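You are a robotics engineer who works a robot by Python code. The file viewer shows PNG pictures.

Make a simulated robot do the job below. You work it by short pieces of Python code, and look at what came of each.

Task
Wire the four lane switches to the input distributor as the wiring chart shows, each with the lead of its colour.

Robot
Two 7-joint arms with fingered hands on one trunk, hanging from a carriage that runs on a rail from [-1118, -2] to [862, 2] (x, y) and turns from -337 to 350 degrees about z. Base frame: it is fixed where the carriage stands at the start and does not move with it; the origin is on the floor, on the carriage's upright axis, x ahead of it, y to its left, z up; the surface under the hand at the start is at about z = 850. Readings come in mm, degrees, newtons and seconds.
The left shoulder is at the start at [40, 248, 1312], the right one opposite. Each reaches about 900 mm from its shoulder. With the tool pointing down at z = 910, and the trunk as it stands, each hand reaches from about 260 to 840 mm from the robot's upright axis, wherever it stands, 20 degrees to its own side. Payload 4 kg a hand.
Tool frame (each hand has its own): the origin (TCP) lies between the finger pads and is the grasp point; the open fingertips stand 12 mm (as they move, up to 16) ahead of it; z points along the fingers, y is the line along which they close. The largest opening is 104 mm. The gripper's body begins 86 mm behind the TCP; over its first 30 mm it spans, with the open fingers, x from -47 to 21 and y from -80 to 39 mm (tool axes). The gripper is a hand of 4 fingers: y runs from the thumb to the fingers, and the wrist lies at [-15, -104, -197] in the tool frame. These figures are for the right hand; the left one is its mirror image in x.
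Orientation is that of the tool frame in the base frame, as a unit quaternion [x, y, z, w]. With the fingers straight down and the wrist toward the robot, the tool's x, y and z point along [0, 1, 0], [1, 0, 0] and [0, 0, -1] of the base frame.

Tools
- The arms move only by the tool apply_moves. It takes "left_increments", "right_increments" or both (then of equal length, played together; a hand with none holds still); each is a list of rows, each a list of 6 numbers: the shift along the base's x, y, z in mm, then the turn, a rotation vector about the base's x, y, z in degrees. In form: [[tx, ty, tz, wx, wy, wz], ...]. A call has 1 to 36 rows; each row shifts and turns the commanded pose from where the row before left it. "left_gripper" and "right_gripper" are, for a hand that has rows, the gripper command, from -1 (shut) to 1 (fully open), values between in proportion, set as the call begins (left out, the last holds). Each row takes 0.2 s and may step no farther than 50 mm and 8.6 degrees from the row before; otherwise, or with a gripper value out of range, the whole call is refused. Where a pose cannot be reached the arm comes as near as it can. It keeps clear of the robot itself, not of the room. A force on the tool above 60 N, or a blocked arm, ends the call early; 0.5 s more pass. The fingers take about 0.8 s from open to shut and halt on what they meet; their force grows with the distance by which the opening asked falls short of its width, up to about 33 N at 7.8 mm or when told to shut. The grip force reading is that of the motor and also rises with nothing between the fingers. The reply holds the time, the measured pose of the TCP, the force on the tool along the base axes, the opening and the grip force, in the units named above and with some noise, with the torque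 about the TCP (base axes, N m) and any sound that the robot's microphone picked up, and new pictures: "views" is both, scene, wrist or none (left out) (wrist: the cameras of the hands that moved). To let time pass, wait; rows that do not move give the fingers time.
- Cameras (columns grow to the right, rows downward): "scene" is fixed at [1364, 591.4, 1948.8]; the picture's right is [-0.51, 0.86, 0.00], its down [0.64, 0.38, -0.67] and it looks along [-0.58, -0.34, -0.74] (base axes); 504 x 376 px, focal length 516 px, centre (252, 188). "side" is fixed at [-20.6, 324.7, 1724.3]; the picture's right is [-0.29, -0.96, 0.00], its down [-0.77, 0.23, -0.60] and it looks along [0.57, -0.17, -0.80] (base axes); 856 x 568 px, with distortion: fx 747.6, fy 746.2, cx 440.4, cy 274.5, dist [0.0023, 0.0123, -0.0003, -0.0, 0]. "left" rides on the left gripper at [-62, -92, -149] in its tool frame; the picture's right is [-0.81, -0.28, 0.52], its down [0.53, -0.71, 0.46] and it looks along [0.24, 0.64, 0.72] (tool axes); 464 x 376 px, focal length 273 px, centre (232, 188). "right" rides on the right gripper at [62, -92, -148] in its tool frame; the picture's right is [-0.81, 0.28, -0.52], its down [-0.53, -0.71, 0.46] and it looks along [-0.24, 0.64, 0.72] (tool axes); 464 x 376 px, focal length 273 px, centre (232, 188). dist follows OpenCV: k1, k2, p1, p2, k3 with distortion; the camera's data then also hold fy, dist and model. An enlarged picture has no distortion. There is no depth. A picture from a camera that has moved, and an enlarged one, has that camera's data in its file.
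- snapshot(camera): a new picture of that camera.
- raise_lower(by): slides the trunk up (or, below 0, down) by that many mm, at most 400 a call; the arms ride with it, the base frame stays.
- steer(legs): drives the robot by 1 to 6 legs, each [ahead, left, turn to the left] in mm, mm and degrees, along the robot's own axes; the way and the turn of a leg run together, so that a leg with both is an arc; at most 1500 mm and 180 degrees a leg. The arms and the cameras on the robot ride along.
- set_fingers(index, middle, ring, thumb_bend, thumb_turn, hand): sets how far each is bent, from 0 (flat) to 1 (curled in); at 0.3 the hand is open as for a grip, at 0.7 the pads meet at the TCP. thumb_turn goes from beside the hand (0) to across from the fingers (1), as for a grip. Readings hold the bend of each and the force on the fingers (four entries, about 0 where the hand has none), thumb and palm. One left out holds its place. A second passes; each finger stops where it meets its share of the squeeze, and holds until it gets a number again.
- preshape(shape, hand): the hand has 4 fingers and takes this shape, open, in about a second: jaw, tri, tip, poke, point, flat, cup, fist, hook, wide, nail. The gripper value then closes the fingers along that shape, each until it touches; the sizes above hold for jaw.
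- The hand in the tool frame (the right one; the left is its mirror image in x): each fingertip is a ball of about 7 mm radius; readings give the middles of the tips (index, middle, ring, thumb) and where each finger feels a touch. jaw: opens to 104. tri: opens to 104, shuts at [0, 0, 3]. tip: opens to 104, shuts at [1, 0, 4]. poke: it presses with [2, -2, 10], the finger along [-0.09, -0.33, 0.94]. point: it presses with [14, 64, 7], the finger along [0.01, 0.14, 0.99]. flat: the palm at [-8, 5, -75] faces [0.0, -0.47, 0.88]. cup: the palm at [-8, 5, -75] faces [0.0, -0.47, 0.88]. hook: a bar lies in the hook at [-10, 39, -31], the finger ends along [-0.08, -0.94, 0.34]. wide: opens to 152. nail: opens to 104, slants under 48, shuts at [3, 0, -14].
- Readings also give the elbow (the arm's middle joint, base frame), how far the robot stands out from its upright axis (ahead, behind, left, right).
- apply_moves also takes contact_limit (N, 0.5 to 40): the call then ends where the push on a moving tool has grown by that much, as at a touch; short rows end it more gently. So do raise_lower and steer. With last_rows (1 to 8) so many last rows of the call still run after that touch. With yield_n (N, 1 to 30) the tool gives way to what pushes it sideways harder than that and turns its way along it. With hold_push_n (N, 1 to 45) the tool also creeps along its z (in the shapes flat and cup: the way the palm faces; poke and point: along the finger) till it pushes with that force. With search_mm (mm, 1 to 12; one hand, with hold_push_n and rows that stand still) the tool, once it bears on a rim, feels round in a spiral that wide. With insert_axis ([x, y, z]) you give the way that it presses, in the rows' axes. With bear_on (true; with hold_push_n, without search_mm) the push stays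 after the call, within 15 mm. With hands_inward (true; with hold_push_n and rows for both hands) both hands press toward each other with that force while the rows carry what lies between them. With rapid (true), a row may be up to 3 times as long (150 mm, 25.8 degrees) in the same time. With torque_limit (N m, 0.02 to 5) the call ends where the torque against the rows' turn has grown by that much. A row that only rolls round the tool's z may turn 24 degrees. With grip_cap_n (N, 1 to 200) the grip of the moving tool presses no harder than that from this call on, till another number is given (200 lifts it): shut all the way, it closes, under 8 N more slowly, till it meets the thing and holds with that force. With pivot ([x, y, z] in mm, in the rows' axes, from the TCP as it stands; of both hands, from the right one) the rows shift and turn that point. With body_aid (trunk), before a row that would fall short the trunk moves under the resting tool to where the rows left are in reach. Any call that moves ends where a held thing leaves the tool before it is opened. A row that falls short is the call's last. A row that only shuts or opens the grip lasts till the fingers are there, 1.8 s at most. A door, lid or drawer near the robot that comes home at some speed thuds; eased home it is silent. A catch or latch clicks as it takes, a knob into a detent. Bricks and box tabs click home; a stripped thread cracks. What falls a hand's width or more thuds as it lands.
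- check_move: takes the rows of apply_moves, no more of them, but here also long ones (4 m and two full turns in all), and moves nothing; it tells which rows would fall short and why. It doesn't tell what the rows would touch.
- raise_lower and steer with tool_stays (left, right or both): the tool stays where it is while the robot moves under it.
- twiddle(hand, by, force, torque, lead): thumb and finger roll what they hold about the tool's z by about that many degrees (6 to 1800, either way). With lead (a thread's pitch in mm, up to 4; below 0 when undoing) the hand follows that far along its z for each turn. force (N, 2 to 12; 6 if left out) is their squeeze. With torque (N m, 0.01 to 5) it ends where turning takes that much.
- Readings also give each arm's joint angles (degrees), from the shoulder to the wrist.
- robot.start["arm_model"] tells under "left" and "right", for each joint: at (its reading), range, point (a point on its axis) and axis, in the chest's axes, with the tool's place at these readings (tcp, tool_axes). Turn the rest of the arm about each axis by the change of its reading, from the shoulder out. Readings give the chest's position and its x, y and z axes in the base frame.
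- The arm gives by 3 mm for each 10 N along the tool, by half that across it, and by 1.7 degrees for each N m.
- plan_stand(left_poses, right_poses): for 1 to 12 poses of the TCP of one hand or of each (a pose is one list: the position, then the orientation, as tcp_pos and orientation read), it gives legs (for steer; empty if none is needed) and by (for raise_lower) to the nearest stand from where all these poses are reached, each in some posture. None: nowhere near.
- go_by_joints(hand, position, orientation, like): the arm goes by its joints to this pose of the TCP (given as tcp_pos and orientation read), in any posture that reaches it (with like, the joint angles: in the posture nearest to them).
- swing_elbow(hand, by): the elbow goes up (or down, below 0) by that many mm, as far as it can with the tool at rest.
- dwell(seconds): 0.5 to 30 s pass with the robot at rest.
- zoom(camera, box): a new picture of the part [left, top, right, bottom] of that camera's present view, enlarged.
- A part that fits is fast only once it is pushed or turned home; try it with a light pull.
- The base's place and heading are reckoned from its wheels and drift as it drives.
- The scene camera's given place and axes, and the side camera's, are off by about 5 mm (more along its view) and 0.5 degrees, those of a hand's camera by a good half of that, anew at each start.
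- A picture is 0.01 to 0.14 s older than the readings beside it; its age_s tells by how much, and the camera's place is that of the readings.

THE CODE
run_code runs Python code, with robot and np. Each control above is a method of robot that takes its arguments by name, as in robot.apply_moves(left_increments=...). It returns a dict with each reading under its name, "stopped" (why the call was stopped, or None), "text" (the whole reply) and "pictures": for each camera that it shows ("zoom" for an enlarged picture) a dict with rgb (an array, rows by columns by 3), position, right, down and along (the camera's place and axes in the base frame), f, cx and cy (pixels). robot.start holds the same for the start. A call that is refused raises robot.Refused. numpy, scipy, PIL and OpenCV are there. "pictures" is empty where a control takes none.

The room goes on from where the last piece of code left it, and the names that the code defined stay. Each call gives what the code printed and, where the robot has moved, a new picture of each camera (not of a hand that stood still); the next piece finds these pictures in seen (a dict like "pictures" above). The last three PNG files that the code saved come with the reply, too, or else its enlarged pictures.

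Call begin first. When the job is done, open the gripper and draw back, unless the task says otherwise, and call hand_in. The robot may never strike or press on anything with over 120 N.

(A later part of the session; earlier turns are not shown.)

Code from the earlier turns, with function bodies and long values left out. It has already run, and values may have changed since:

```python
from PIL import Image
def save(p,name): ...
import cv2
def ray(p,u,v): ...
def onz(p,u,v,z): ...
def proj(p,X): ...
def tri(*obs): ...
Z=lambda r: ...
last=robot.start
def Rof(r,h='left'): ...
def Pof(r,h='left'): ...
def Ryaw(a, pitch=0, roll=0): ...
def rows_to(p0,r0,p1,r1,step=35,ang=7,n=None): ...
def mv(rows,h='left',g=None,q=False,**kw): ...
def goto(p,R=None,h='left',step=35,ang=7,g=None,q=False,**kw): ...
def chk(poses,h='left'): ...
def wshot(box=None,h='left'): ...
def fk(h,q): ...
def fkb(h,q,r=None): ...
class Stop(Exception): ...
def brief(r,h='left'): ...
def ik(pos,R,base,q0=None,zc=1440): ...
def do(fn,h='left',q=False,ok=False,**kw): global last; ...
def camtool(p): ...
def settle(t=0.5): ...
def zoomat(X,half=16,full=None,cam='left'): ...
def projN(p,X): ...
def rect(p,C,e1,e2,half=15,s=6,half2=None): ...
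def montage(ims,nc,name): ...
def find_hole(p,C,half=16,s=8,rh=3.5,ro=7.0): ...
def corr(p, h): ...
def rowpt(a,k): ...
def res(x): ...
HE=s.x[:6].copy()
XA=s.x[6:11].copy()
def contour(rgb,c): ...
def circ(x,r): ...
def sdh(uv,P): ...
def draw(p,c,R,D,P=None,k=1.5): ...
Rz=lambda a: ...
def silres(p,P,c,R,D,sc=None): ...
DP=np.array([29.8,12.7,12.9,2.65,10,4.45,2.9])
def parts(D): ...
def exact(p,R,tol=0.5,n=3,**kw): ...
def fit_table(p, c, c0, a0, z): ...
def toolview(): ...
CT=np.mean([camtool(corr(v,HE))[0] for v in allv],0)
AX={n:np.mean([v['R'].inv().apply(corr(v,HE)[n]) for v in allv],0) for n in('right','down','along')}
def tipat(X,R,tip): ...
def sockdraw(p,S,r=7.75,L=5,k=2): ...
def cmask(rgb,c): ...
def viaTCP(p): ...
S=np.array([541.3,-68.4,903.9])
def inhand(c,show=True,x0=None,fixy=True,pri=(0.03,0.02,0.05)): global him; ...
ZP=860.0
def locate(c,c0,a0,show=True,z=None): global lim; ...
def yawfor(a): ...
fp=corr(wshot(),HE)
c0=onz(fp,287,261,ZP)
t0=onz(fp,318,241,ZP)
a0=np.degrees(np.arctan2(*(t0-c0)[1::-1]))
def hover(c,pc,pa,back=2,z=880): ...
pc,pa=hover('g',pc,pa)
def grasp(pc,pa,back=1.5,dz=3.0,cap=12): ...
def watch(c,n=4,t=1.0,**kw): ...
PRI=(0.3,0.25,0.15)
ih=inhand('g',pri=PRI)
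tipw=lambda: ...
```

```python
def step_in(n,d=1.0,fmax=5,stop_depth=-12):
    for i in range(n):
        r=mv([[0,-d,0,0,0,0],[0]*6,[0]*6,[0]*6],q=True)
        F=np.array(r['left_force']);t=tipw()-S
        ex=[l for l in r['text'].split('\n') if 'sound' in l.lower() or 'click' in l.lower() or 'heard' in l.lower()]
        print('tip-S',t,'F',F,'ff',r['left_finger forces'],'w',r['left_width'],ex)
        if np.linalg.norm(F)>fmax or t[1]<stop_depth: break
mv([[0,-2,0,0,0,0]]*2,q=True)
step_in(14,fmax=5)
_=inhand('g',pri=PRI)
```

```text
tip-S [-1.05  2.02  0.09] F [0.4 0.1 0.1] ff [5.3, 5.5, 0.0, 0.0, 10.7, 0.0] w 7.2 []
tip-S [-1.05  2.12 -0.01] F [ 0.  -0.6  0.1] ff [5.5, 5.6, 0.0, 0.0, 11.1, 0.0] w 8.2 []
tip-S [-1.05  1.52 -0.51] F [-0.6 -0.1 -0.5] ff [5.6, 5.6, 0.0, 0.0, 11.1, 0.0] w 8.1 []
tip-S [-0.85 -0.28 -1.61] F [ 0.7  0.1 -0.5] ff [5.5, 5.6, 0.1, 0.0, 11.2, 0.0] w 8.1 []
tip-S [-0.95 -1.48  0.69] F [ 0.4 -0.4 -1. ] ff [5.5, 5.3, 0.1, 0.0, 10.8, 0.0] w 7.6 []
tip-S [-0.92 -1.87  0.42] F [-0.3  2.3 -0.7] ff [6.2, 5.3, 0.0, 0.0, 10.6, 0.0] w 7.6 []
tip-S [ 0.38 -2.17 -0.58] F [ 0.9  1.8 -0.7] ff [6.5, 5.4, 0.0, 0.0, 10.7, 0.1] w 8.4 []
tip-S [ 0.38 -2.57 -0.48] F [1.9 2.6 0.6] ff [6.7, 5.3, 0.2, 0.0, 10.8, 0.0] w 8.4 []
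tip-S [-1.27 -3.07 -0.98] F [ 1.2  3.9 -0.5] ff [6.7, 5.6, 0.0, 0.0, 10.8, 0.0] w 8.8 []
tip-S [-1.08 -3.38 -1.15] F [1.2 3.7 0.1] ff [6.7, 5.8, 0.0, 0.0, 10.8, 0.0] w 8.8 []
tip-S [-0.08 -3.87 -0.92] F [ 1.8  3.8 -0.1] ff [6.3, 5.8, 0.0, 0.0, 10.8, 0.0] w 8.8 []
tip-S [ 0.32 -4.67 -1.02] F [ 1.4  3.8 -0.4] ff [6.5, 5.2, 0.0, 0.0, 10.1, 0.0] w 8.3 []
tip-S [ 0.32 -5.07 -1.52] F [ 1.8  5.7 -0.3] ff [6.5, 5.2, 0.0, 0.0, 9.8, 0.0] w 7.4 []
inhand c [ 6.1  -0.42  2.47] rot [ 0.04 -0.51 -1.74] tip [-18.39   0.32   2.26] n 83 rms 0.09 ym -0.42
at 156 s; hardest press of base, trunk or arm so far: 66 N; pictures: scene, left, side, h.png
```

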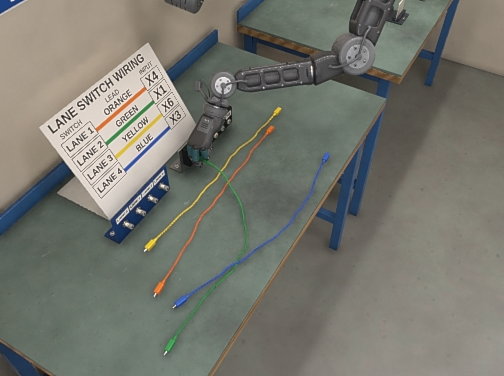

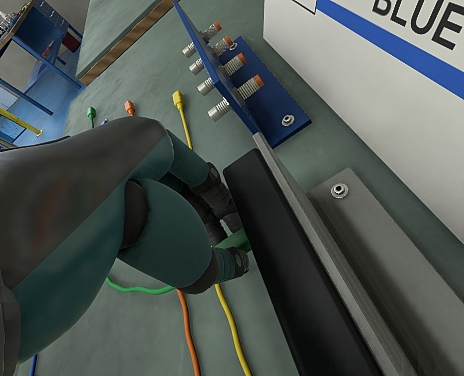

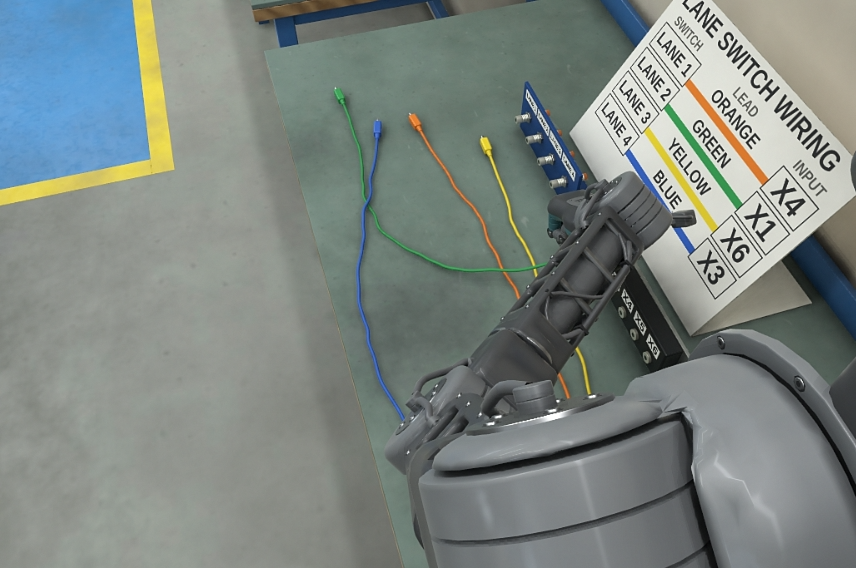

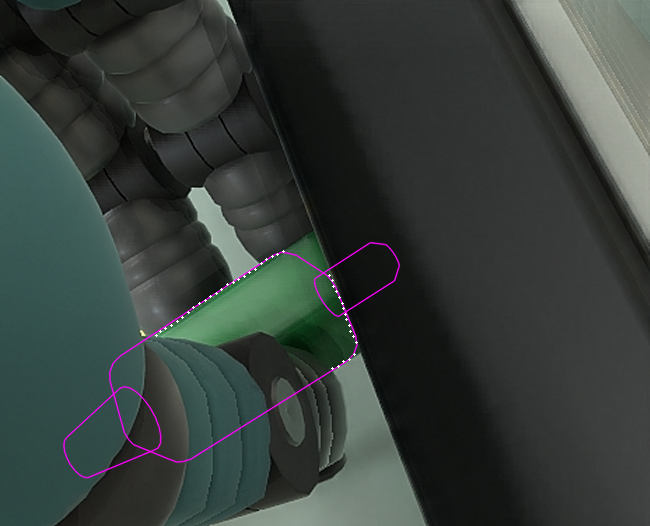

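```python
step_in(10,fmax=13,stop_depth=-11.5)
q,_=toolview();q['position']=CT;q.update(AX)
a=robot.zoom(camera='scene',box=[180,135,243,182])
montage([draw(q,ih[0],ih[1],DP,k=1.5),cv2.resize(Z(a)['rgb'],None,fx=1.5,fy=1.5,interpolation=cv2.INTER_CUBIC)],2,'m.png')
print(last['text'])
```

```text
tip-S [ 0.15 -6.46 -0.65] F [ 1.6  6.6 -0.1] ff [6.2, 5.6, 0.0, 0.0, 10.1, 0.1] w 7.4 []
tip-S [ 0.36 -6.75 -0.56] F [ 3.   6.4 -0.5] ff [7.4, 6.2, 0.0, 0.0, 10.8, 0.0] w 7.5 []
tip-S [ 0.56 -6.75 -1.06] F [2.7 8.5 0.1] ff [7.4, 5.5, 0.1, 0.1, 10.5, 0.0] w 7.7 []
tip-S [ 0.56 -5.95 -0.26] F [1.3 9.6 0.3] ff [7.4, 5.6, 0.1, 0.0, 10.4, 0.1] w 7.7 []
tip-S [ 0.79 -6.25 -0.62] F [2.1 9.8 0.8] ff [7.6, 5.7, 0.1, 0.0, 11.0, 0.0] w 6.6 []
tip-S [-0.07 -8.14 -0.53] F [ 2.4 11.6  1. ] ff [7.6, 5.8, 0.1, 0.0, 10.8, 0.0] w 6.6 []
tip-S [-0.18 -8.35 -0.49] F [ 2.1 12.2  0.7] ff [7.9, 5.8, 0.0, 0.1, 11.3, 0.0] w 6.9 []
tip-S [  0.39 -11.05  -1.02] F [ 1.4 10.2  0.2] ff [8.4, 5.7, 0.0, 0.0, 11.2, 0.1] w 6.9 ['heard: snap']
tip-S [  0.76 -11.36  -0.05] F [ 0.4 11.5  1.7] ff [9.2, 5.5, 0.0, 0.1, 11.4, 0.0] w 7.0 []
tip-S [  0.56 -11.56   0.15] F [ 2.  11.7  1.6] ff [10.2, 5.6, 0.0, 0.1, 11.3, 0.1] w 7.0 []
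clock: 165.0
left_tcp_pos: [541.7, -55.3, 907.1]
left_orientation: [0.705, 0.709, 0.0, -0.005]
left_force: [2.0, 11.7, 1.6]
left_mean force: [1.87, 11.57, 1.26]
left_torque: [-0.08, 0.02, 0.05]
left_width: 7.0
left_grasp_force: 12.7
left_shape: tri
left_bend: [0.68, 0.67, 1.0, 0.68, 1.0]
left_finger forces: [10.2, 5.6, 0.0, 0.1, 11.3, 0.1]
left_fingertips: [[-8.8, 10.4, 3.7], [9.8, 10.5, 3.9], [24.6, -3.9, -65.2], [0.3, -12.1, 3.0]]
left_touch: [[-9.0, 6.1, 2.2], [9.2, 6.6, 4.8], -, [1.6, -6.0, 2.3]]
left_joint angles: [28.9, 0.7, -57.2, 68.5, -7.4, -64.8, 61.0]
left_elbow: [217.7, 225.0, 1163.1]
right_tcp_pos: [576.4, -103.6, 1582.4]
right_orientation: [0.598, 0.622, 0.401, 0.307]
right_force: [0.0, -0.6, -0.5]
right_mean force: [-0.22, 0.09, -0.27]
right_torque: [0.03, -0.02, -0.06]
right_width: 103.5
right_grasp_force: 0.1
right_shape: jaw
right_bend: [0.3, 0.3, 0.3, 0.3, 0.97]
right_finger forces: [0.1, 0.0, 0.0, 0.0, 0.0, 0.0]
right_fingertips: [[6.5, 57.6, 2.9], [-10.9, 58.1, 3.7], [-28.4, 59.0, 0.9], [0.3, -59.6, 1.7]]
right_joint angles: [49.9, -1.6, -18.6, 125.0, -9.1, -78.0, 19.6]
right_elbow: [303.8, -233.1, 1252.7]
left joints allow a turn about the tool's z of: [110.0, -30.0]
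trunk travel left (down, up): [-560.0, 203.0]
robot x, y, heading: [-1.7, 1.9, -0.9]
stands out: [621.0, 94.0, 319.0, 305.0]
chest position: [0.0, 1.1, 1437.5]
chest axes: [[0.9999, -0.0173, 0.0003], [0.0173, 0.9998, 0.0018], [-0.0003, -0.0018, 1.0]]
hardest press of base, trunk or arm so far: 66 N
stops so far: 2
at 165 s; hardest press of base, trunk or arm so far: 66 N; pictures: scene, left, side, m.png
```

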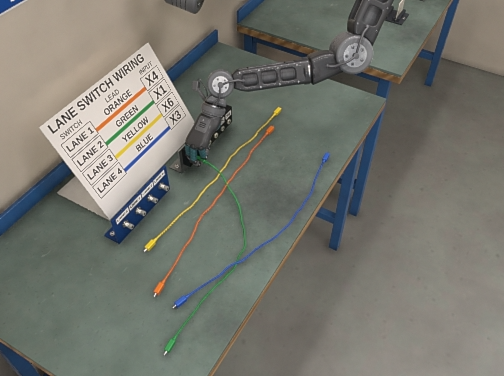

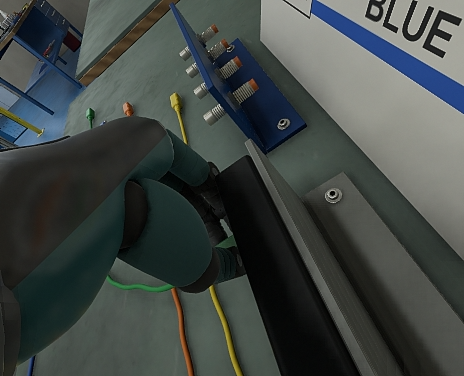

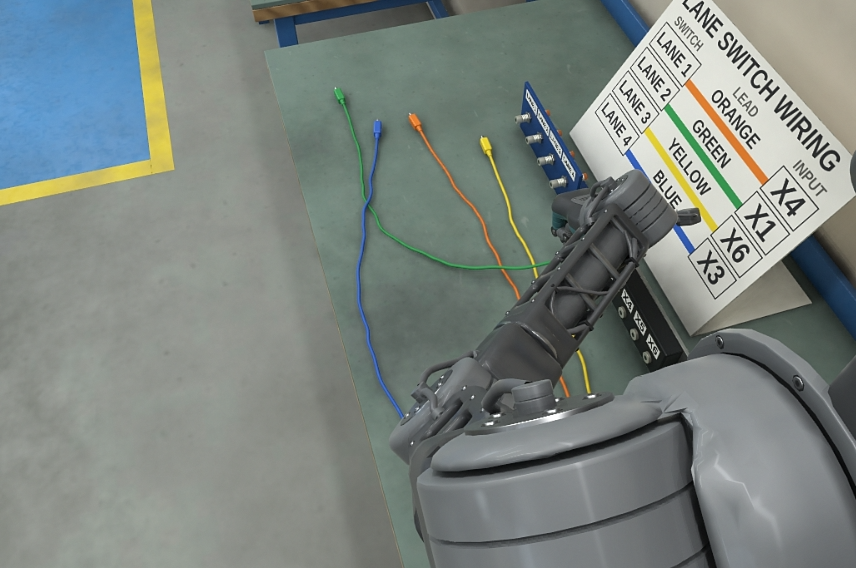

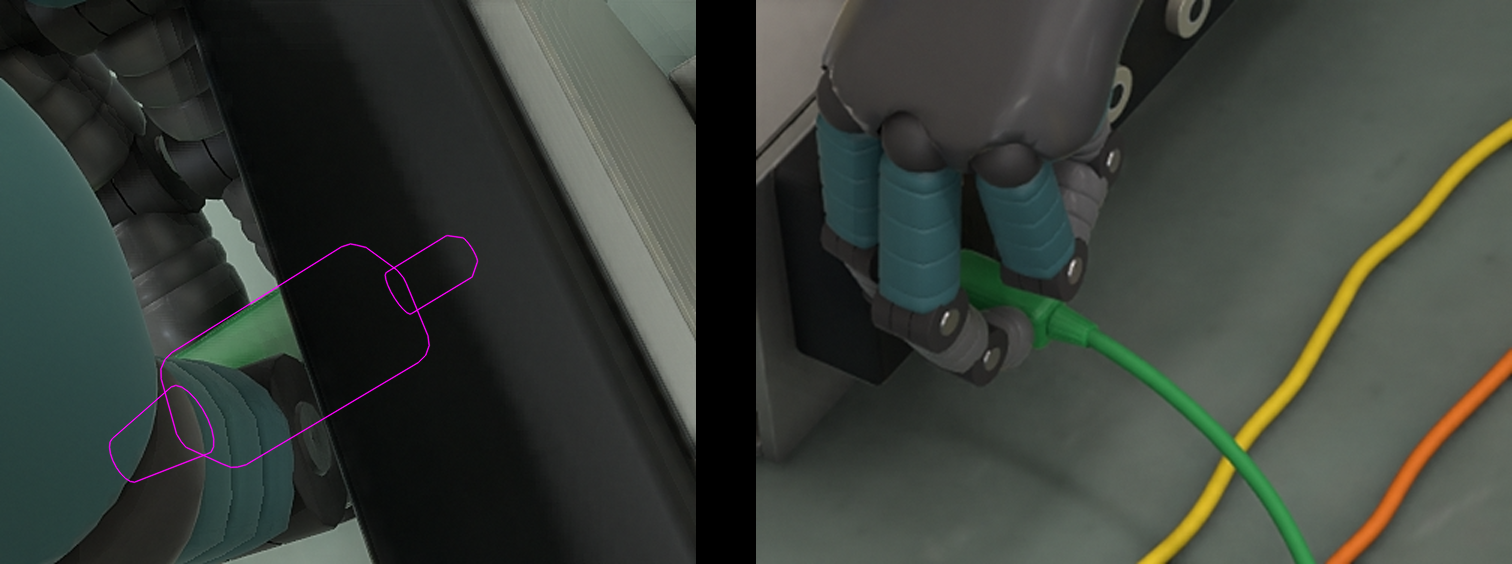

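```python
def light_pull():
    mv([[0,1.5,0,0,0,0]]*3+[[0]*6]*2,q=True)
    for i in range(12):
        r=mv([[0,1.0,0,0,0,0]]+[[0]*6]*3,q=True);F=np.array(r['left_mean force'])
        print('  pull: tip-S',tipw()-S,'F',F,[l for l in r['text'].split('\n') if 'heard' in l])
        if F[1]<-2.0: break
    mv([[0,-1.0,0,0,0,0]]*2+[[0]*6]*2,q=True)
light_pull()
def release(g=-0.58):
    r=mv([[0]*6]*4,g=g);print(r['left_finger forces'],r['left_fingertips'])
    r=mv([[0,0.5,4,0,0,0]]*5,contact_limit=4);assert not r['stopped']
    r=mv([[0,8,10,0,0,0]]*3)
release()
goto([530,30,960],Ryaw(-40),q=True);settle()
p=corr(zoomat(S+[0,15,0],half=35,full=wshot()),HE)
Image.fromarray(draw(p,S+[0,14.9,0],Rz(-90),DP,k=2)).save('m.png')
```

```text
pull: tip-S [  0.42 -10.87  -0.08] F [ 3.5   5.57 -1.54] []
  pull: tip-S [  0.25 -10.57   0.02] F [ 3.05  3.56 -2.2 ] []
  pull: tip-S [  0.15 -10.57   0.02] F [ 3.24  3.3  -2.12] []
  pull: tip-S [ -0.05 -10.38   0.19] F [ 3.86  1.67 -1.94] []
  pull: tip-S [-1.24 -9.28  0.39] F [ 3.93  0.39 -2.02] []
  pull: tip-S [-1.64 -8.88  0.69] F [ 3.35 -1.42 -3.  ] []
  pull: tip-S [-1.64 -8.89  0.76] F [ 3.73 -2.07 -3.  ] []
t=174.9 left p=[539.7 -52.5 907.4] rpy=[ 0.16  0.49 -0.08] F=[-0.6  0.5  0. ] T=[-0.02, 0.04, 0.01] w=21.5 gf=0.1 stop=None
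[0.0, 0.1, 0.0, 0.0, 0.1, 0.0] [[-9.2, 17.7, 4.1], [9.7, 18.3, 4.6], [24.2, -7.3, -54.3], [0.0, -19.1, 3.3]]
t=176.3 left p=[540.7 -49.5 926.1] rpy=[-0.    0.49 -0.16] F=[ 0.2 -0.4 -0.1] T=[0.0, 0.02, -0.01] w=21.5 gf=0.1 stop=None
t=177.2 left p=[539.4 -26.9 957.4] rpy=[ 0.08  0.24 -0.16] F=[-0.4 -0.3  0.7] T=[0.03, 0.01, 0.01] w=21.5 gf=0.1 stop=None
at 180 s; hardest press of base, trunk or arm so far: 66 N; pictures: scene, left, side, m.png
```

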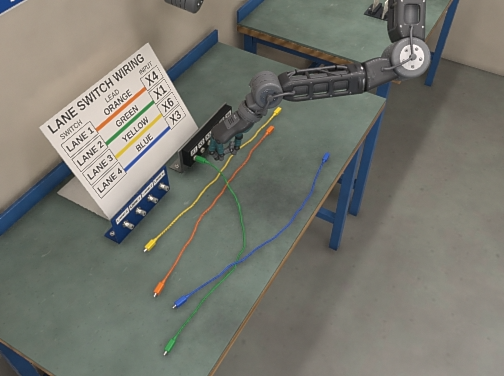

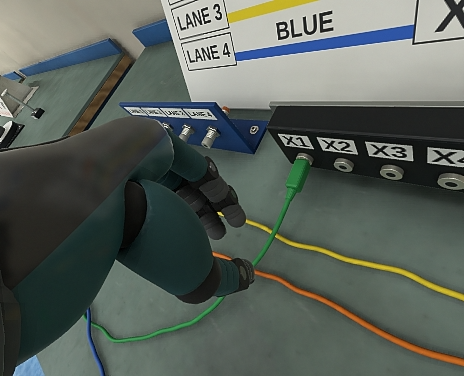

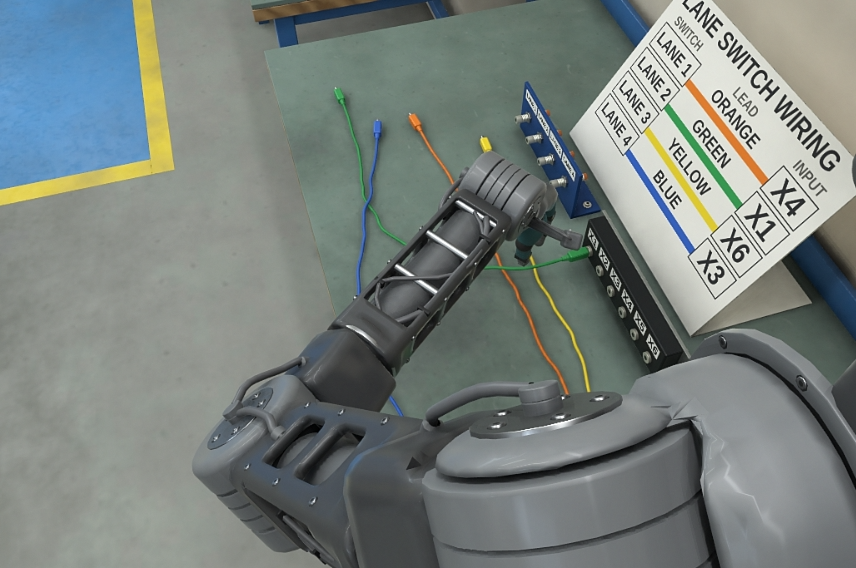

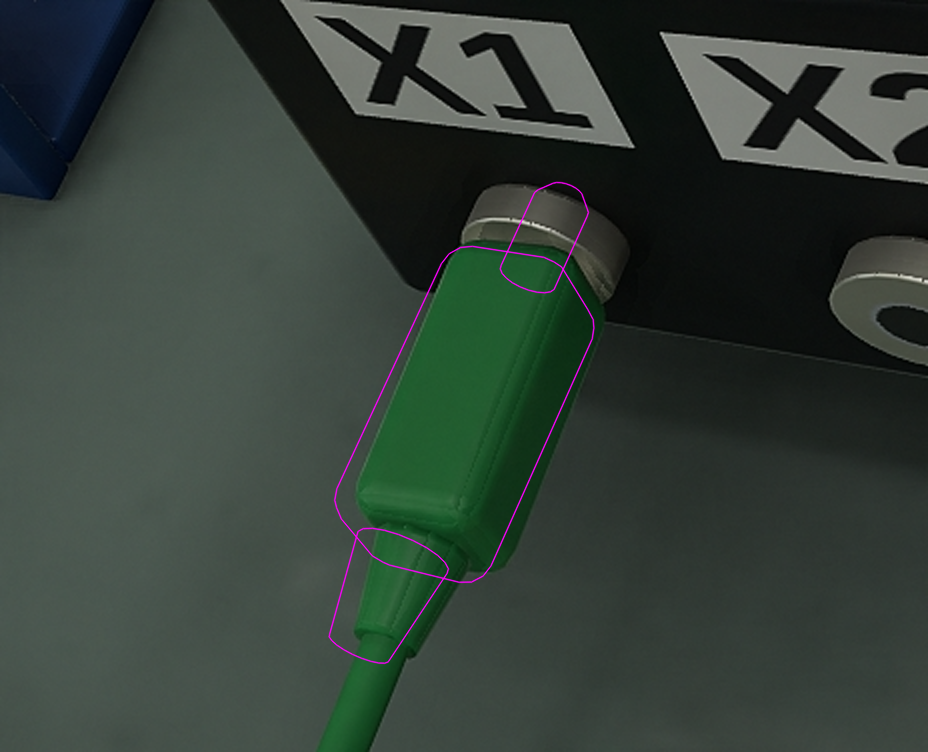

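```python
goto([330,50,930],Ryaw(-90),g=-0.42,q=True)
goto([300,40,895],Ryaw(-93),q=True);settle()
pc,pa=locate('o',np.array([288,35,860.]),176)
pc,pa=hover('o',pc,pa)
```

```text
plug o [289.22  33.15 860.  ] 177.7 n 187 rms 0.073
t=184.0 left p=[290.8  33.7 879.7] rpy=[ -0.11  -0.   -92.29] F=[ 0.5  0.3 -0.5] T=[0.03, 0.01, -0.01] w=27.9 gf=0.0 stop=None
plug o [289.06  32.95 860.  ] 177.3 n 140 rms 0.084
at 184 s; hardest press of base, trunk or arm so far: 66 N; pictures: scene, left, side, l.png
```

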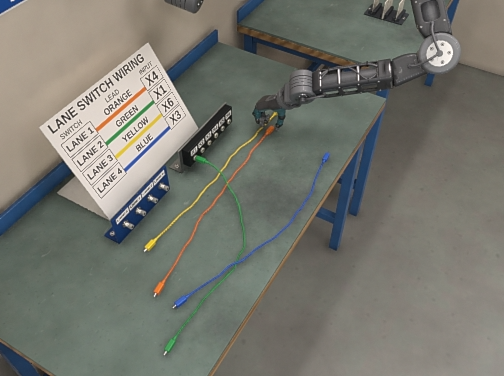

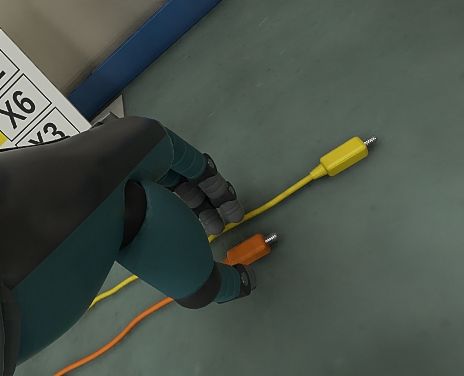

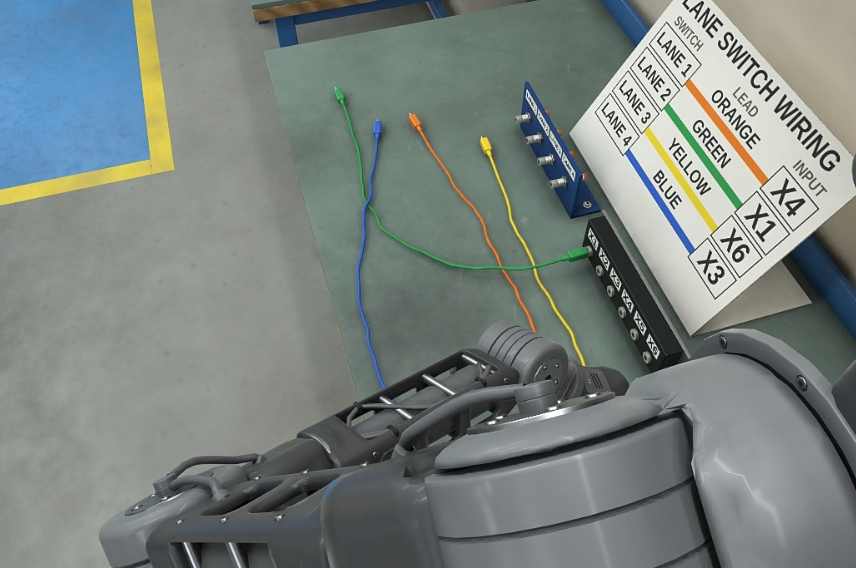

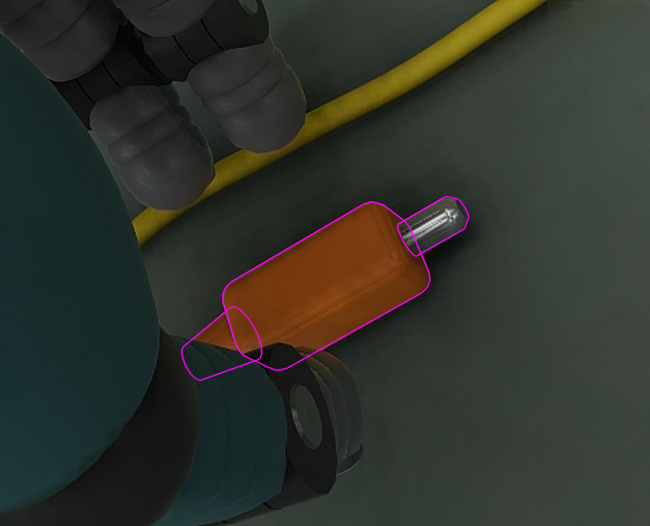

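```python
fp=corr(wshot(),HE);print('yellow cord',onz(fp,250,215,855.5),onz(fp,235,224,855.5))
mv([[0]*6]*3,g=-0.52,q=True)
gp=grasp(pc,pa,back=2.5)
mv([[0,0,6,0,0,0]]*5,q=True)
ih=watch('o',2,0.7,pri=PRI)
```

```text
yellow cord [277.71   4.04 855.5 ] [292.2   3.2 855.5]
t=187.8 left p=[290.   31.6 863.2] rpy=[  0.69  -0.1  -92.75] F=[-0.3  0.1  0.5] T=[-0.01, 0.0, -0.02] w=24.4 gf=0.2 stop=None
t=189.4 left p=[290.   31.6 863.2] rpy=[  0.69  -0.1  -92.75] F=[ 0.4 -0.6 -0.2] T=[0.01, -0.01, 0.0] w=7.5 gf=11.8 stop=None
[5.9, 6.0, 0.1, 0.0, 12.0, 0.0] [[-9.0, 10.3, 3.9], [8.7, 10.0, 4.6], [25.3, -6.7, -61.9], [-0.9, -12.0, 2.1]]
inhand c [-2.47 -0.93  2.62] rot [ 0.14 -0.58 -2.99] tip [-26.94   0.35   2.38] n 120 rms 0.066 ym -0.92
     [[-9.0, 10.3, 3.9], [8.7, 10.0, 4.6], [25.1, -5.1, -65.0], [-0.9, -12.0, 2.1]] [5.9, 5.9, 0.1, 0.1, 11.9, 0.0] 7.5
inhand c [-2.47 -0.93  2.59] rot [ 0.16 -0.57 -2.9 ] tip [-26.94   0.31   2.34] n 120 rms 0.062 ym -0.92
     [[-9.0, 10.3, 3.9], [8.7, 10.0, 4.6], [25.1, -5.1, -65.0], [-0.9, -12.0, 2.1]] [5.9, 6.1, 0.0, 0.1, 12.0, 0.1] 7.5
at 192 s; hardest press of base, trunk or arm so far: 66 N; pictures: scene, left, side, h.png
```

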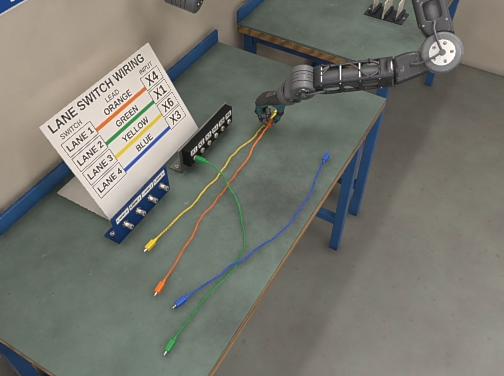

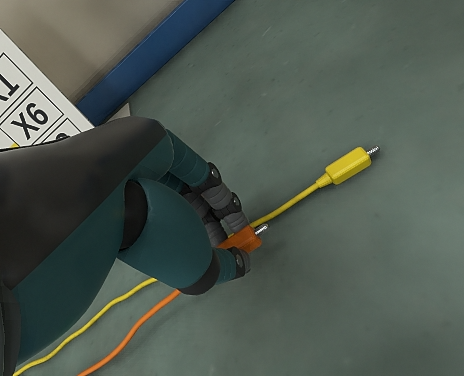

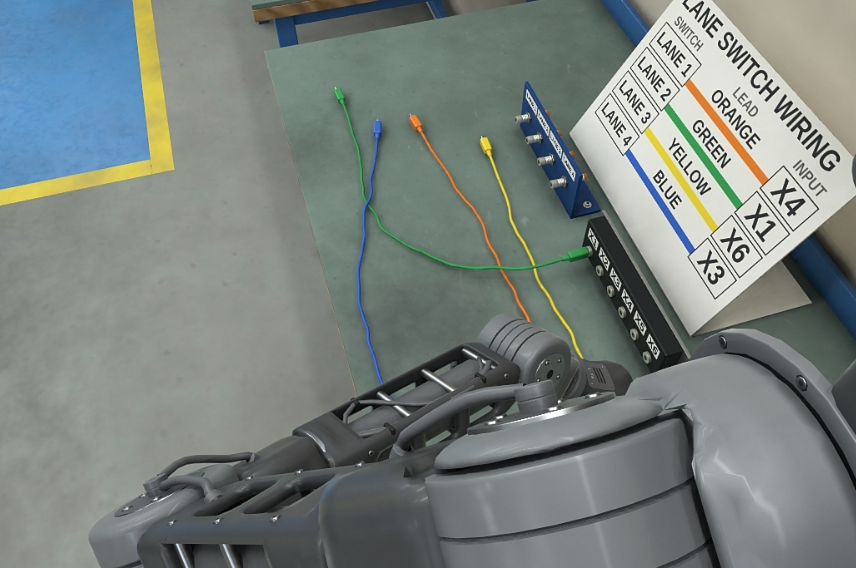

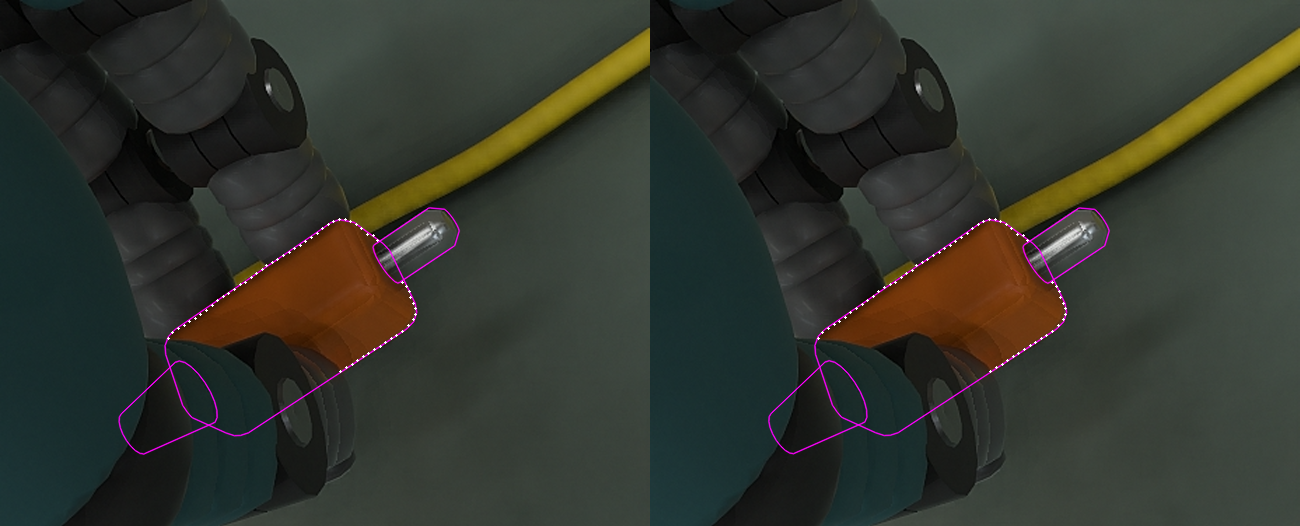

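```python
S=rowpt(XA,4)+[0.3,0.3,0]
goto([325,35,920],Ryaw(-45),step=20,ang=6,q=True)
goto(tipat(S+[0,62,0],Ryaw(0),ih[2]),Ryaw(0),step=20,ang=6,q=True)
settle();brief(last)
ih=inhand('o',pri=PRI)
f=wshot();p=corr(zoomat(S,half=22,full=f),HE)
Image.fromarray(sockdraw(viaTCP(p),S,L=4)).save('m.png')
```

```text
t=197.0 left p=[431.1  19.6 906.8] rpy=[ 0.24  0.24 -0.32] F=[-0.2  0.6  0.3] T=[-0.01, 0.02, -0.01] w=7.6 gf=12.3 stop=None
inhand c [-2.24 -0.92  2.75] rot [ 0.02 -0.22 -1.77] tip [-26.73  -0.16   2.66] n 120 rms 0.063 ym -0.92
at 197 s; hardest press of base, trunk or arm so far: 66 N; pictures: scene, left, side, h.png, m.png
```

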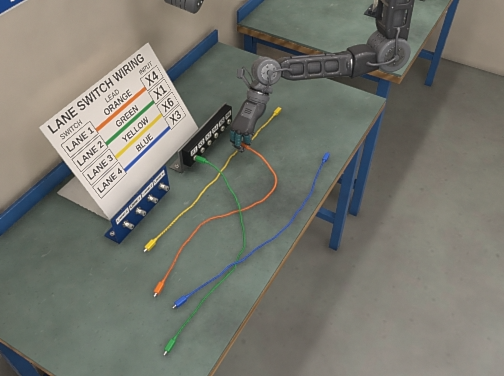

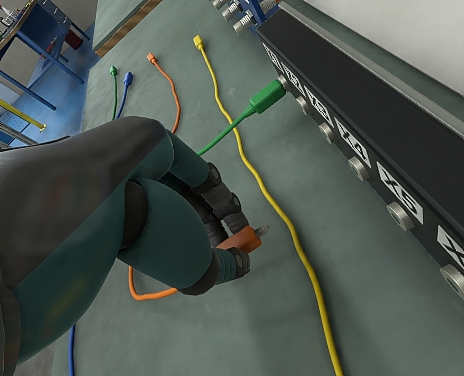

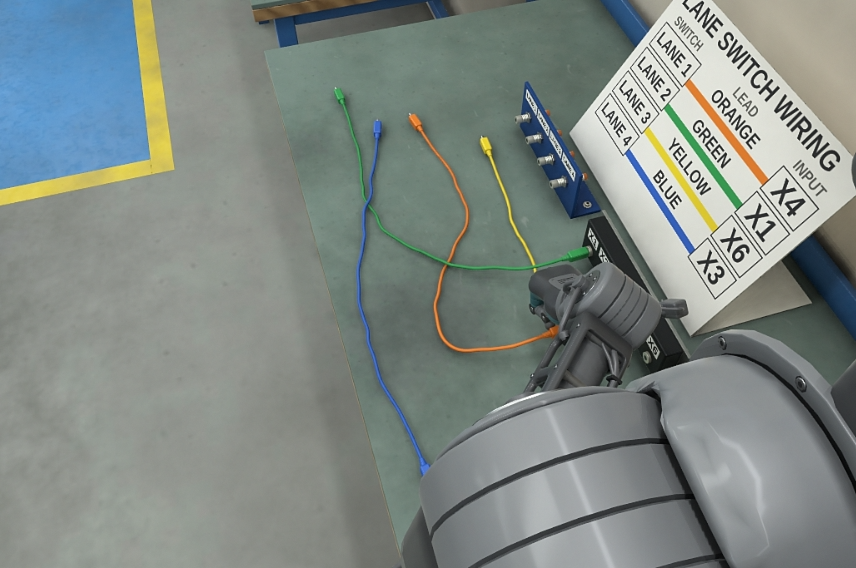

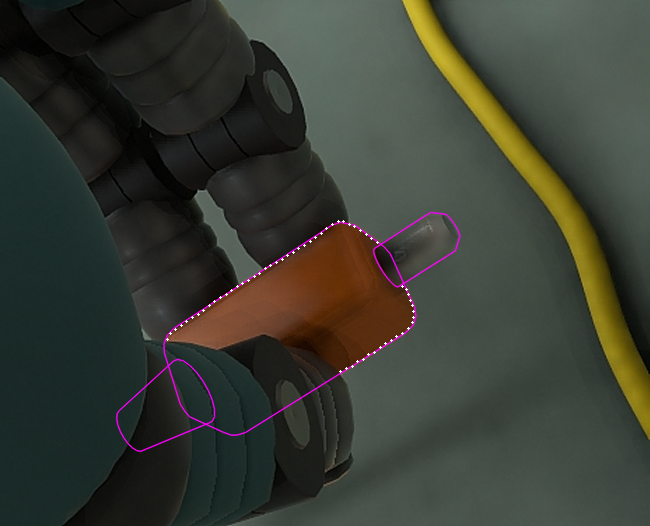

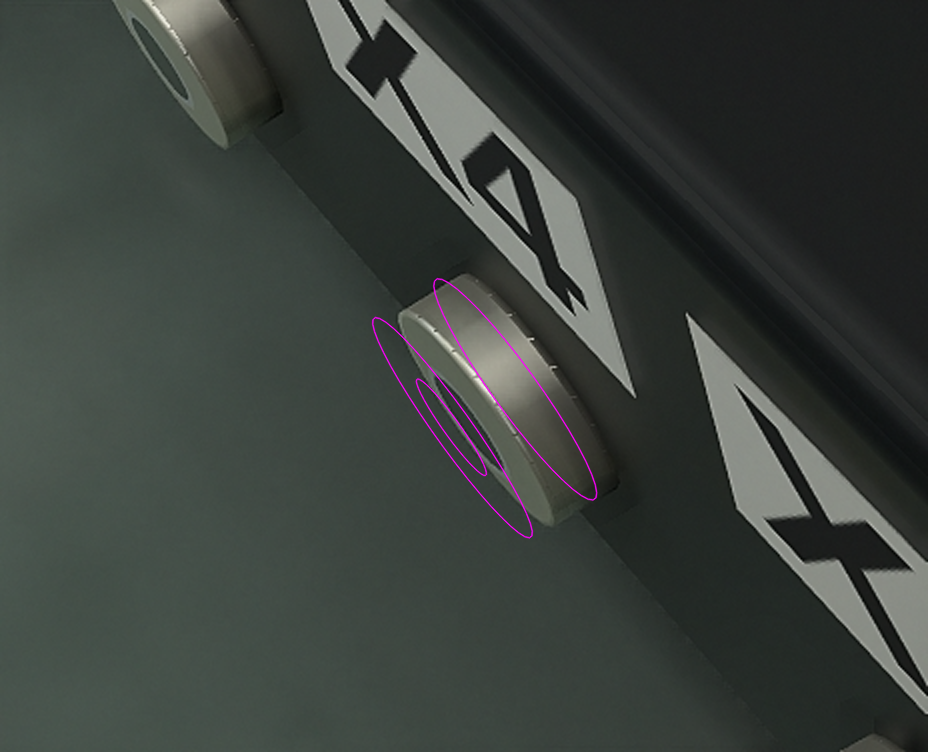

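```python
def heard(r): return [l for l in r['text'].split('\n') if 'heard' in l]
def align(c,R=None,gap=7):
    global ih
    R=R or Ryaw(0)
    goto(tipat(S+[0,gap+10,0],R,ih[2]),R,step=15,q=True)
    ih=inhand(c,pri=PRI)
    exact(tipat(S+[0,gap,0],R,ih[2]),R,step=8,tol=0.8,n=2)
    print('tip-S',tipw()-S)
def insert(fmax=17):
    snapped=False
    for i in range(26):
        t=tipw()-S
        d=2.0 if t[1]>3 else 1.5
        r=mv([[0,-d,0,0,0,0]]+[[0]*6]*2,q=True);F=np.array(r['left_force']);t=tipw()-S
        print(' tip-S',t,'F',F,'ff',r['left_finger forces'][:2],r['left_finger forces'][4],heard(r))
        if any('snap' in h or 'click' in h for h in heard(r)): snapped=True;break
        if F[1]>5.5 and t[1]>-3.0: print('JAM at face');break
        if np.linalg.norm(F)>fmax or t[1]<-15: break
    if snapped:
        r=mv([[0,-1.0,0,0,0,0]]+[[0]*6]*3,q=True);print(' home',tipw()-S,r['left_force'],heard(r))
    return snapped
print(onz(viaTCP(p),470/2,422/2,903.9),onz(p,470/2,422/2,903.9),S)
S=S+[0,-0.6,0]
align('o')
ok=insert()
```

```text
[432.59 -69.55 903.9 ] [433.82 -69.31 903.9 ] [432.98 -68.57 903.88]
inhand c [-2.2  -0.91  2.74] rot [-0.23 -0.19 -1.94] tip [-26.68  -0.08   2.66] n 121 rms 0.068 ym -0.92
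t=200.6 left p=[433.8 -35.1 907.8] rpy=[0.24 0.24 0.24] F=[-0.6 -0.2  0.2] T=[0.0, 0.02, 0.01] w=7.5 gf=12.7 stop=None
tip-S [0.84 7.39 1.15]
 tip-S [-0.56  5.99  0.75] F [-0.4 -0.6 -0.2] ff [6.0, 5.8] 11.8 []
 tip-S [0.54 3.99 1.25] F [ 0.6  0.7 -1. ] ff [5.9, 6.1] 12.1 []
 tip-S [0.94 0.59 0.85] F [ 0.5  0.1 -0.9] ff [6.0, 6.1] 12.0 []
 tip-S [-0.06 -1.51  1.05] F [ 0.2  0.4 -0.7] ff [5.8, 5.9] 11.5 []
 tip-S [ 0.34 -2.01  0.85] F [-0.9  1.  -1. ] ff [5.7, 6.1] 11.9 []
 tip-S [ 0.81 -2.6   0.91] F [ 0.2  2.3 -1.6] ff [5.7, 6.3] 12.0 []
 tip-S [ 1.62 -2.2  -0.99] F [-0.4  3.3 -0.5] ff [5.7, 6.6] 12.1 []
 tip-S [ 1.86 -3.79  0.8 ] F [ 0.3  4.3 -0.5] ff [6.0, 6.4] 11.9 []
 tip-S [ 1.56 -4.39 -0.1 ] F [ 0.9  6.  -1.2] ff [5.8, 6.8] 12.2 []
 tip-S [ 1.46 -5.29 -0.5 ] F [0.4 6.  0.1] ff [5.7, 6.4] 11.3 []
 tip-S [ 3.46 -6.19  1.1 ] F [-0.3  6.9 -0.9] ff [5.3, 6.3] 11.3 []
 tip-S [ 3.36 -6.88  0.23] F [-0.1  9.   0.6] ff [5.4, 6.6] 11.6 []
 tip-S [ 1.66 -6.48  0.19] F [ 0.1 10.5  1.3] ff [5.7, 6.5] 11.7 []
 tip-S [ 1.56 -6.98  0.49] F [ 0.1 11.8  0.7] ff [5.7, 6.2] 11.5 []
 tip-S [  0.77 -10.99  -0.44] F [ 1.   9.2 -0.2] ff [6.2, 6.0] 11.0 ['heard: snap']
 home [  0.86 -11.09  -0.4 ] [0.5, 9.8, -0.8] []
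at 212 s; hardest press of base, trunk or arm so far: 66 N; pictures: scene, left, side, h.png
```

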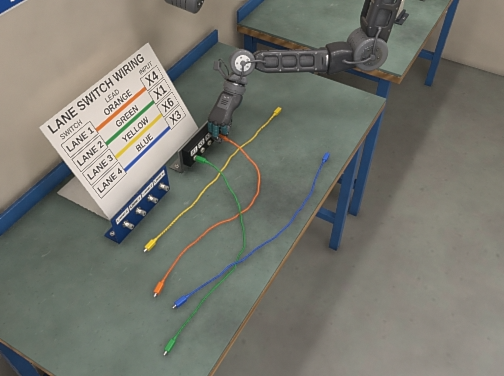

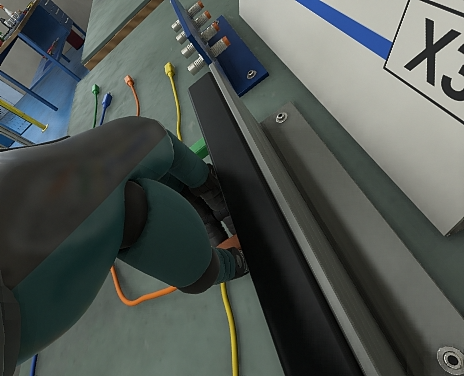

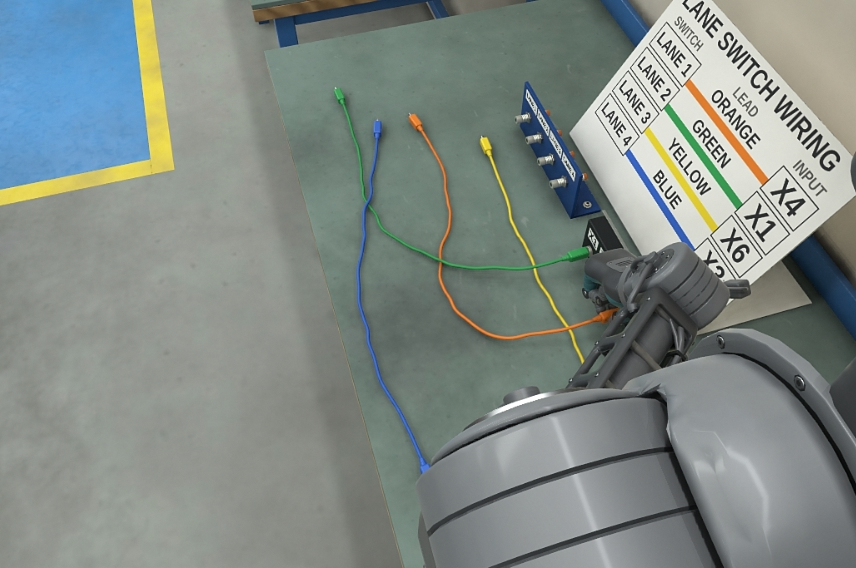

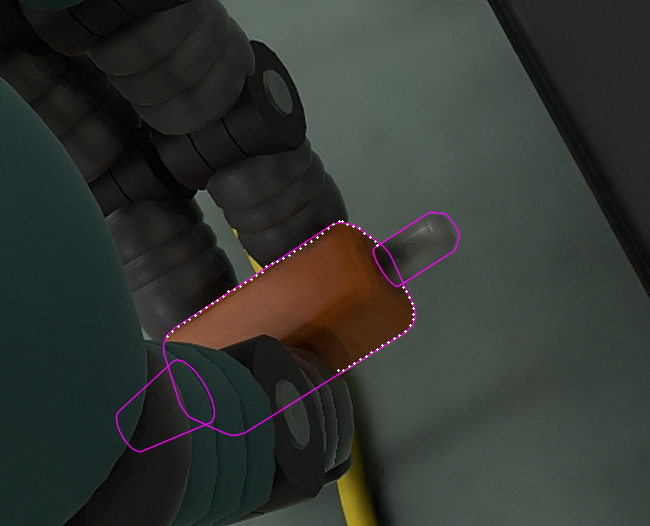

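```python
light_pull();release()
def look_seat(S,name='m.png'):
    goto([S[0]-10,30,965],Ryaw(-40),q=True);settle()
    p=corr(zoomat(S+[0,12,0],half=35,full=wshot()),HE)
    Image.fromarray(cv2.resize(p['rgb'],None,fx=1.6,fy=1.6,interpolation=cv2.INTER_CUBIC)).save(name)
look_seat(S)
goto([330,235,950],Ryaw(-100),g=-0.45,q=True)
goto([315,240,895],Ryaw(-100),q=True);settle()
pc,pa=locate('b',np.array([300,242,860.]),175)
print(last['left_joint angles'],last['left_elbow'])
```

```text
pull: tip-S [ 1.49 -9.3  -0.02] F [ 0.94  3.13 -2.66] []
  pull: tip-S [ 1.49 -9.3  -0.02] F [ 0.73  3.22 -2.54] []
  pull: tip-S [ 0.72 -9.7   0.81] F [ 1.97  2.12 -3.1 ] []
  pull: tip-S [ 1.12 -8.81  0.69] F [ 1.03  0.14 -2.29] []
  pull: tip-S [ 1.21 -8.71  0.89] F [ 0.73 -2.25 -3.15] []
t=220.4 left p=[433.5 -51.5 906.8] rpy=[0.24 0.08 0.24] F=[ 0.4  1.2 -0.6] T=[0.01, 0.01, 0.0] w=21.6 gf=0.1 stop=None
[0.0, 0.0, 0.0, 0.1, 0.0, 0.0] [[-8.9, 18.0, 3.6], [8.6, 18.6, 4.4], [25.1, -6.7, -54.0], [-0.5, -19.1, 3.1]]
t=221.9 left p=[434.7 -50.  927.9] rpy=[ 0.16 -0.    0.24] F=[ 0.1 -0.1  0.1] T=[0.0, 0.04, 0.0] w=21.6 gf=0.0 stop=None
t=223.0 left p=[432.2 -26.2 957.3] rpy=[0.16 0.16 0.24] F=[-0.6  0.4  0.1] T=[0.02, 0.0, -0.02] w=21.6 gf=0.0 stop=None
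plug b [308.72 234.1  860.  ] 183.9 n 141 rms 0.08
[15.3, 62.9, -58.2, 102.9, 93.4, -48.8, -83.3] [110.3, 525.7, 1276.2]
at 229 s; hardest press of base, trunk or arm so far: 66 N; pictures: scene, left, side, m.png, l.png
```

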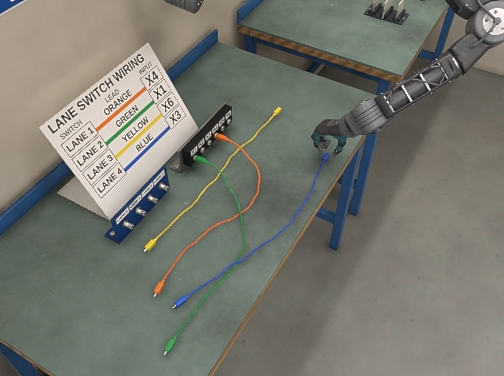

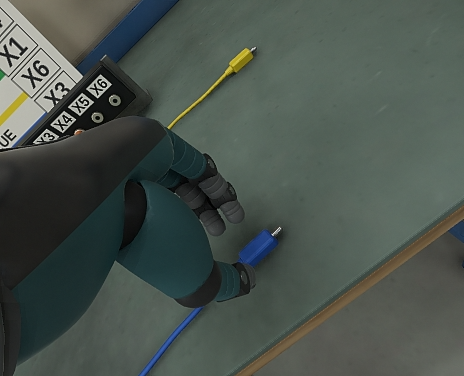

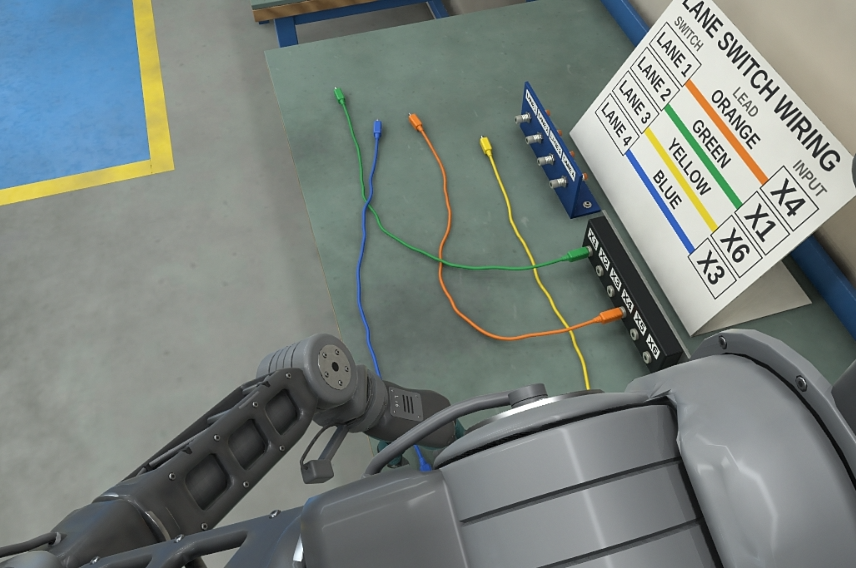

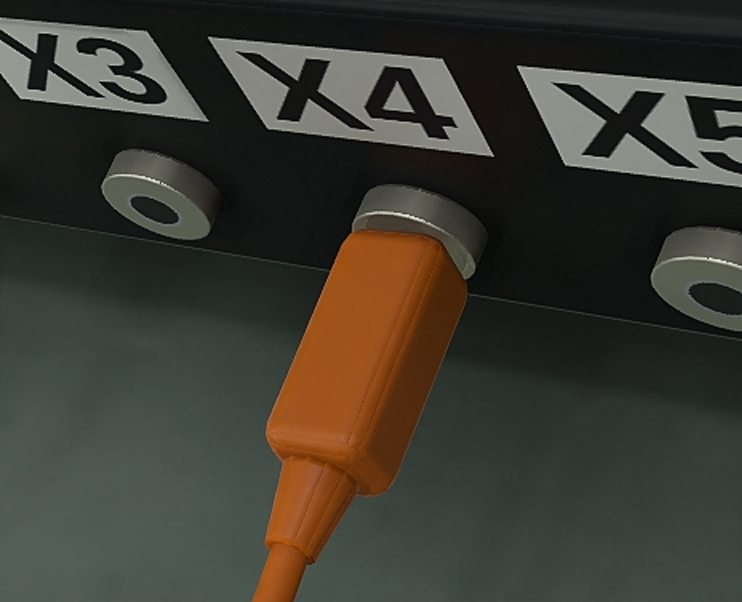

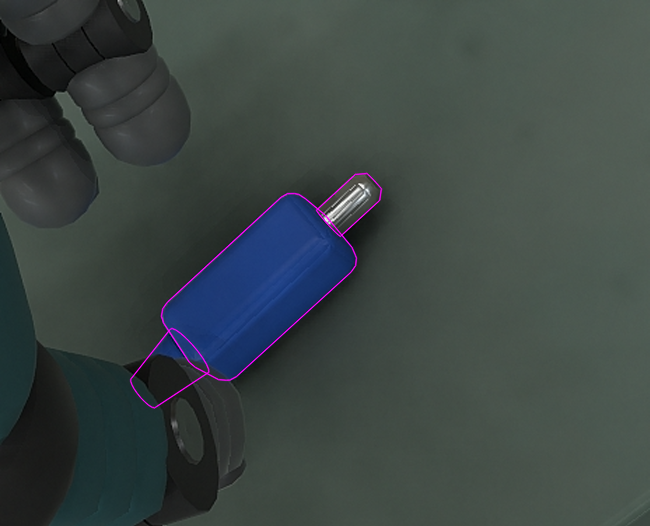

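```python
pc,pa=hover('b',pc,pa)
gp=grasp(pc,pa,back=2.5)
mv([[0,0,6,0,0,0]]*5,q=True)
settle();ih=inhand('b',False,pri=PRI)
assert 6<last['left_width']<11 and abs(ih[2][2]-3)<2
S=rowpt(XA,3)+[0.3,-0.2,0]
goto([345,130,935],Ryaw(-60),step=20,ang=6,q=True)
goto([455,40,935],Ryaw(-10),step=20,ang=6,q=True)
goto(tipat(S+[0,62,0],Ryaw(0),ih[2]),Ryaw(0),step=12,ang=6,q=True)
settle();brief(last)
ih=inhand('b',pri=PRI)
f=wshot();p=corr(zoomat(S,half=22,full=f),HE)
Image.fromarray(sockdraw(viaTCP(p),S,L=4)).save('m.png')
```

```text
t=231.0 left p=[309.5 234.3 880.4] rpy=[  0.24   0.22 -85.76] F=[-0.4  0.9 -0.2] T=[-0.02, -0.01, -0.01] w=26.5 gf=0.0 stop=None
plug b [308.88 233.36 860.  ] 183.5 n 133 rms 0.084
t=234.3 left p=[313.  232.3 863.3] rpy=[  0.1   -0.46 -86.79] F=[ 0.3  0.5 -0.3] T=[-0.03, 0.02, 0.02] w=26.5 gf=0.0 stop=None
t=236.0 left p=[312.9 232.  862.8] rpy=[  0.1   -0.46 -86.79] F=[0.4 0.2 0.3] T=[-0.02, 0.01, -0.03] w=9.6 gf=12.2 stop=None
[5.5, 5.9, 0.0, 0.0, 11.3, 0.0] [[-7.6, 10.6, 4.1], [9.0, 9.0, 4.0], [25.0, -7.2, -61.2], [-0.3, -12.9, 2.3]]
inhand c [-4.16 -1.57  2.18] rot [ 0.32 -0.52 -3.68] tip [-28.61   0.     1.96] n 128 rms 0.078 ym -1.55
t=243.5 left p=[468.   20.3 906.5] rpy=[-0.16 -0.   -0.16] F=[-0.3 -0.9  0.1] T=[0.02, 0.04, 0.0] w=9.0 gf=12.4 stop=None
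inhand c [-4.33 -1.73  2.62] rot [-0.4   0.03 -2.54] tip [-28.8   -0.65   2.63] n 109 rms 0.094 ym -1.75
at 244 s; hardest press of base, trunk or arm so far: 66 N; pictures: scene, left, side, l.png, h.png, m.png
```

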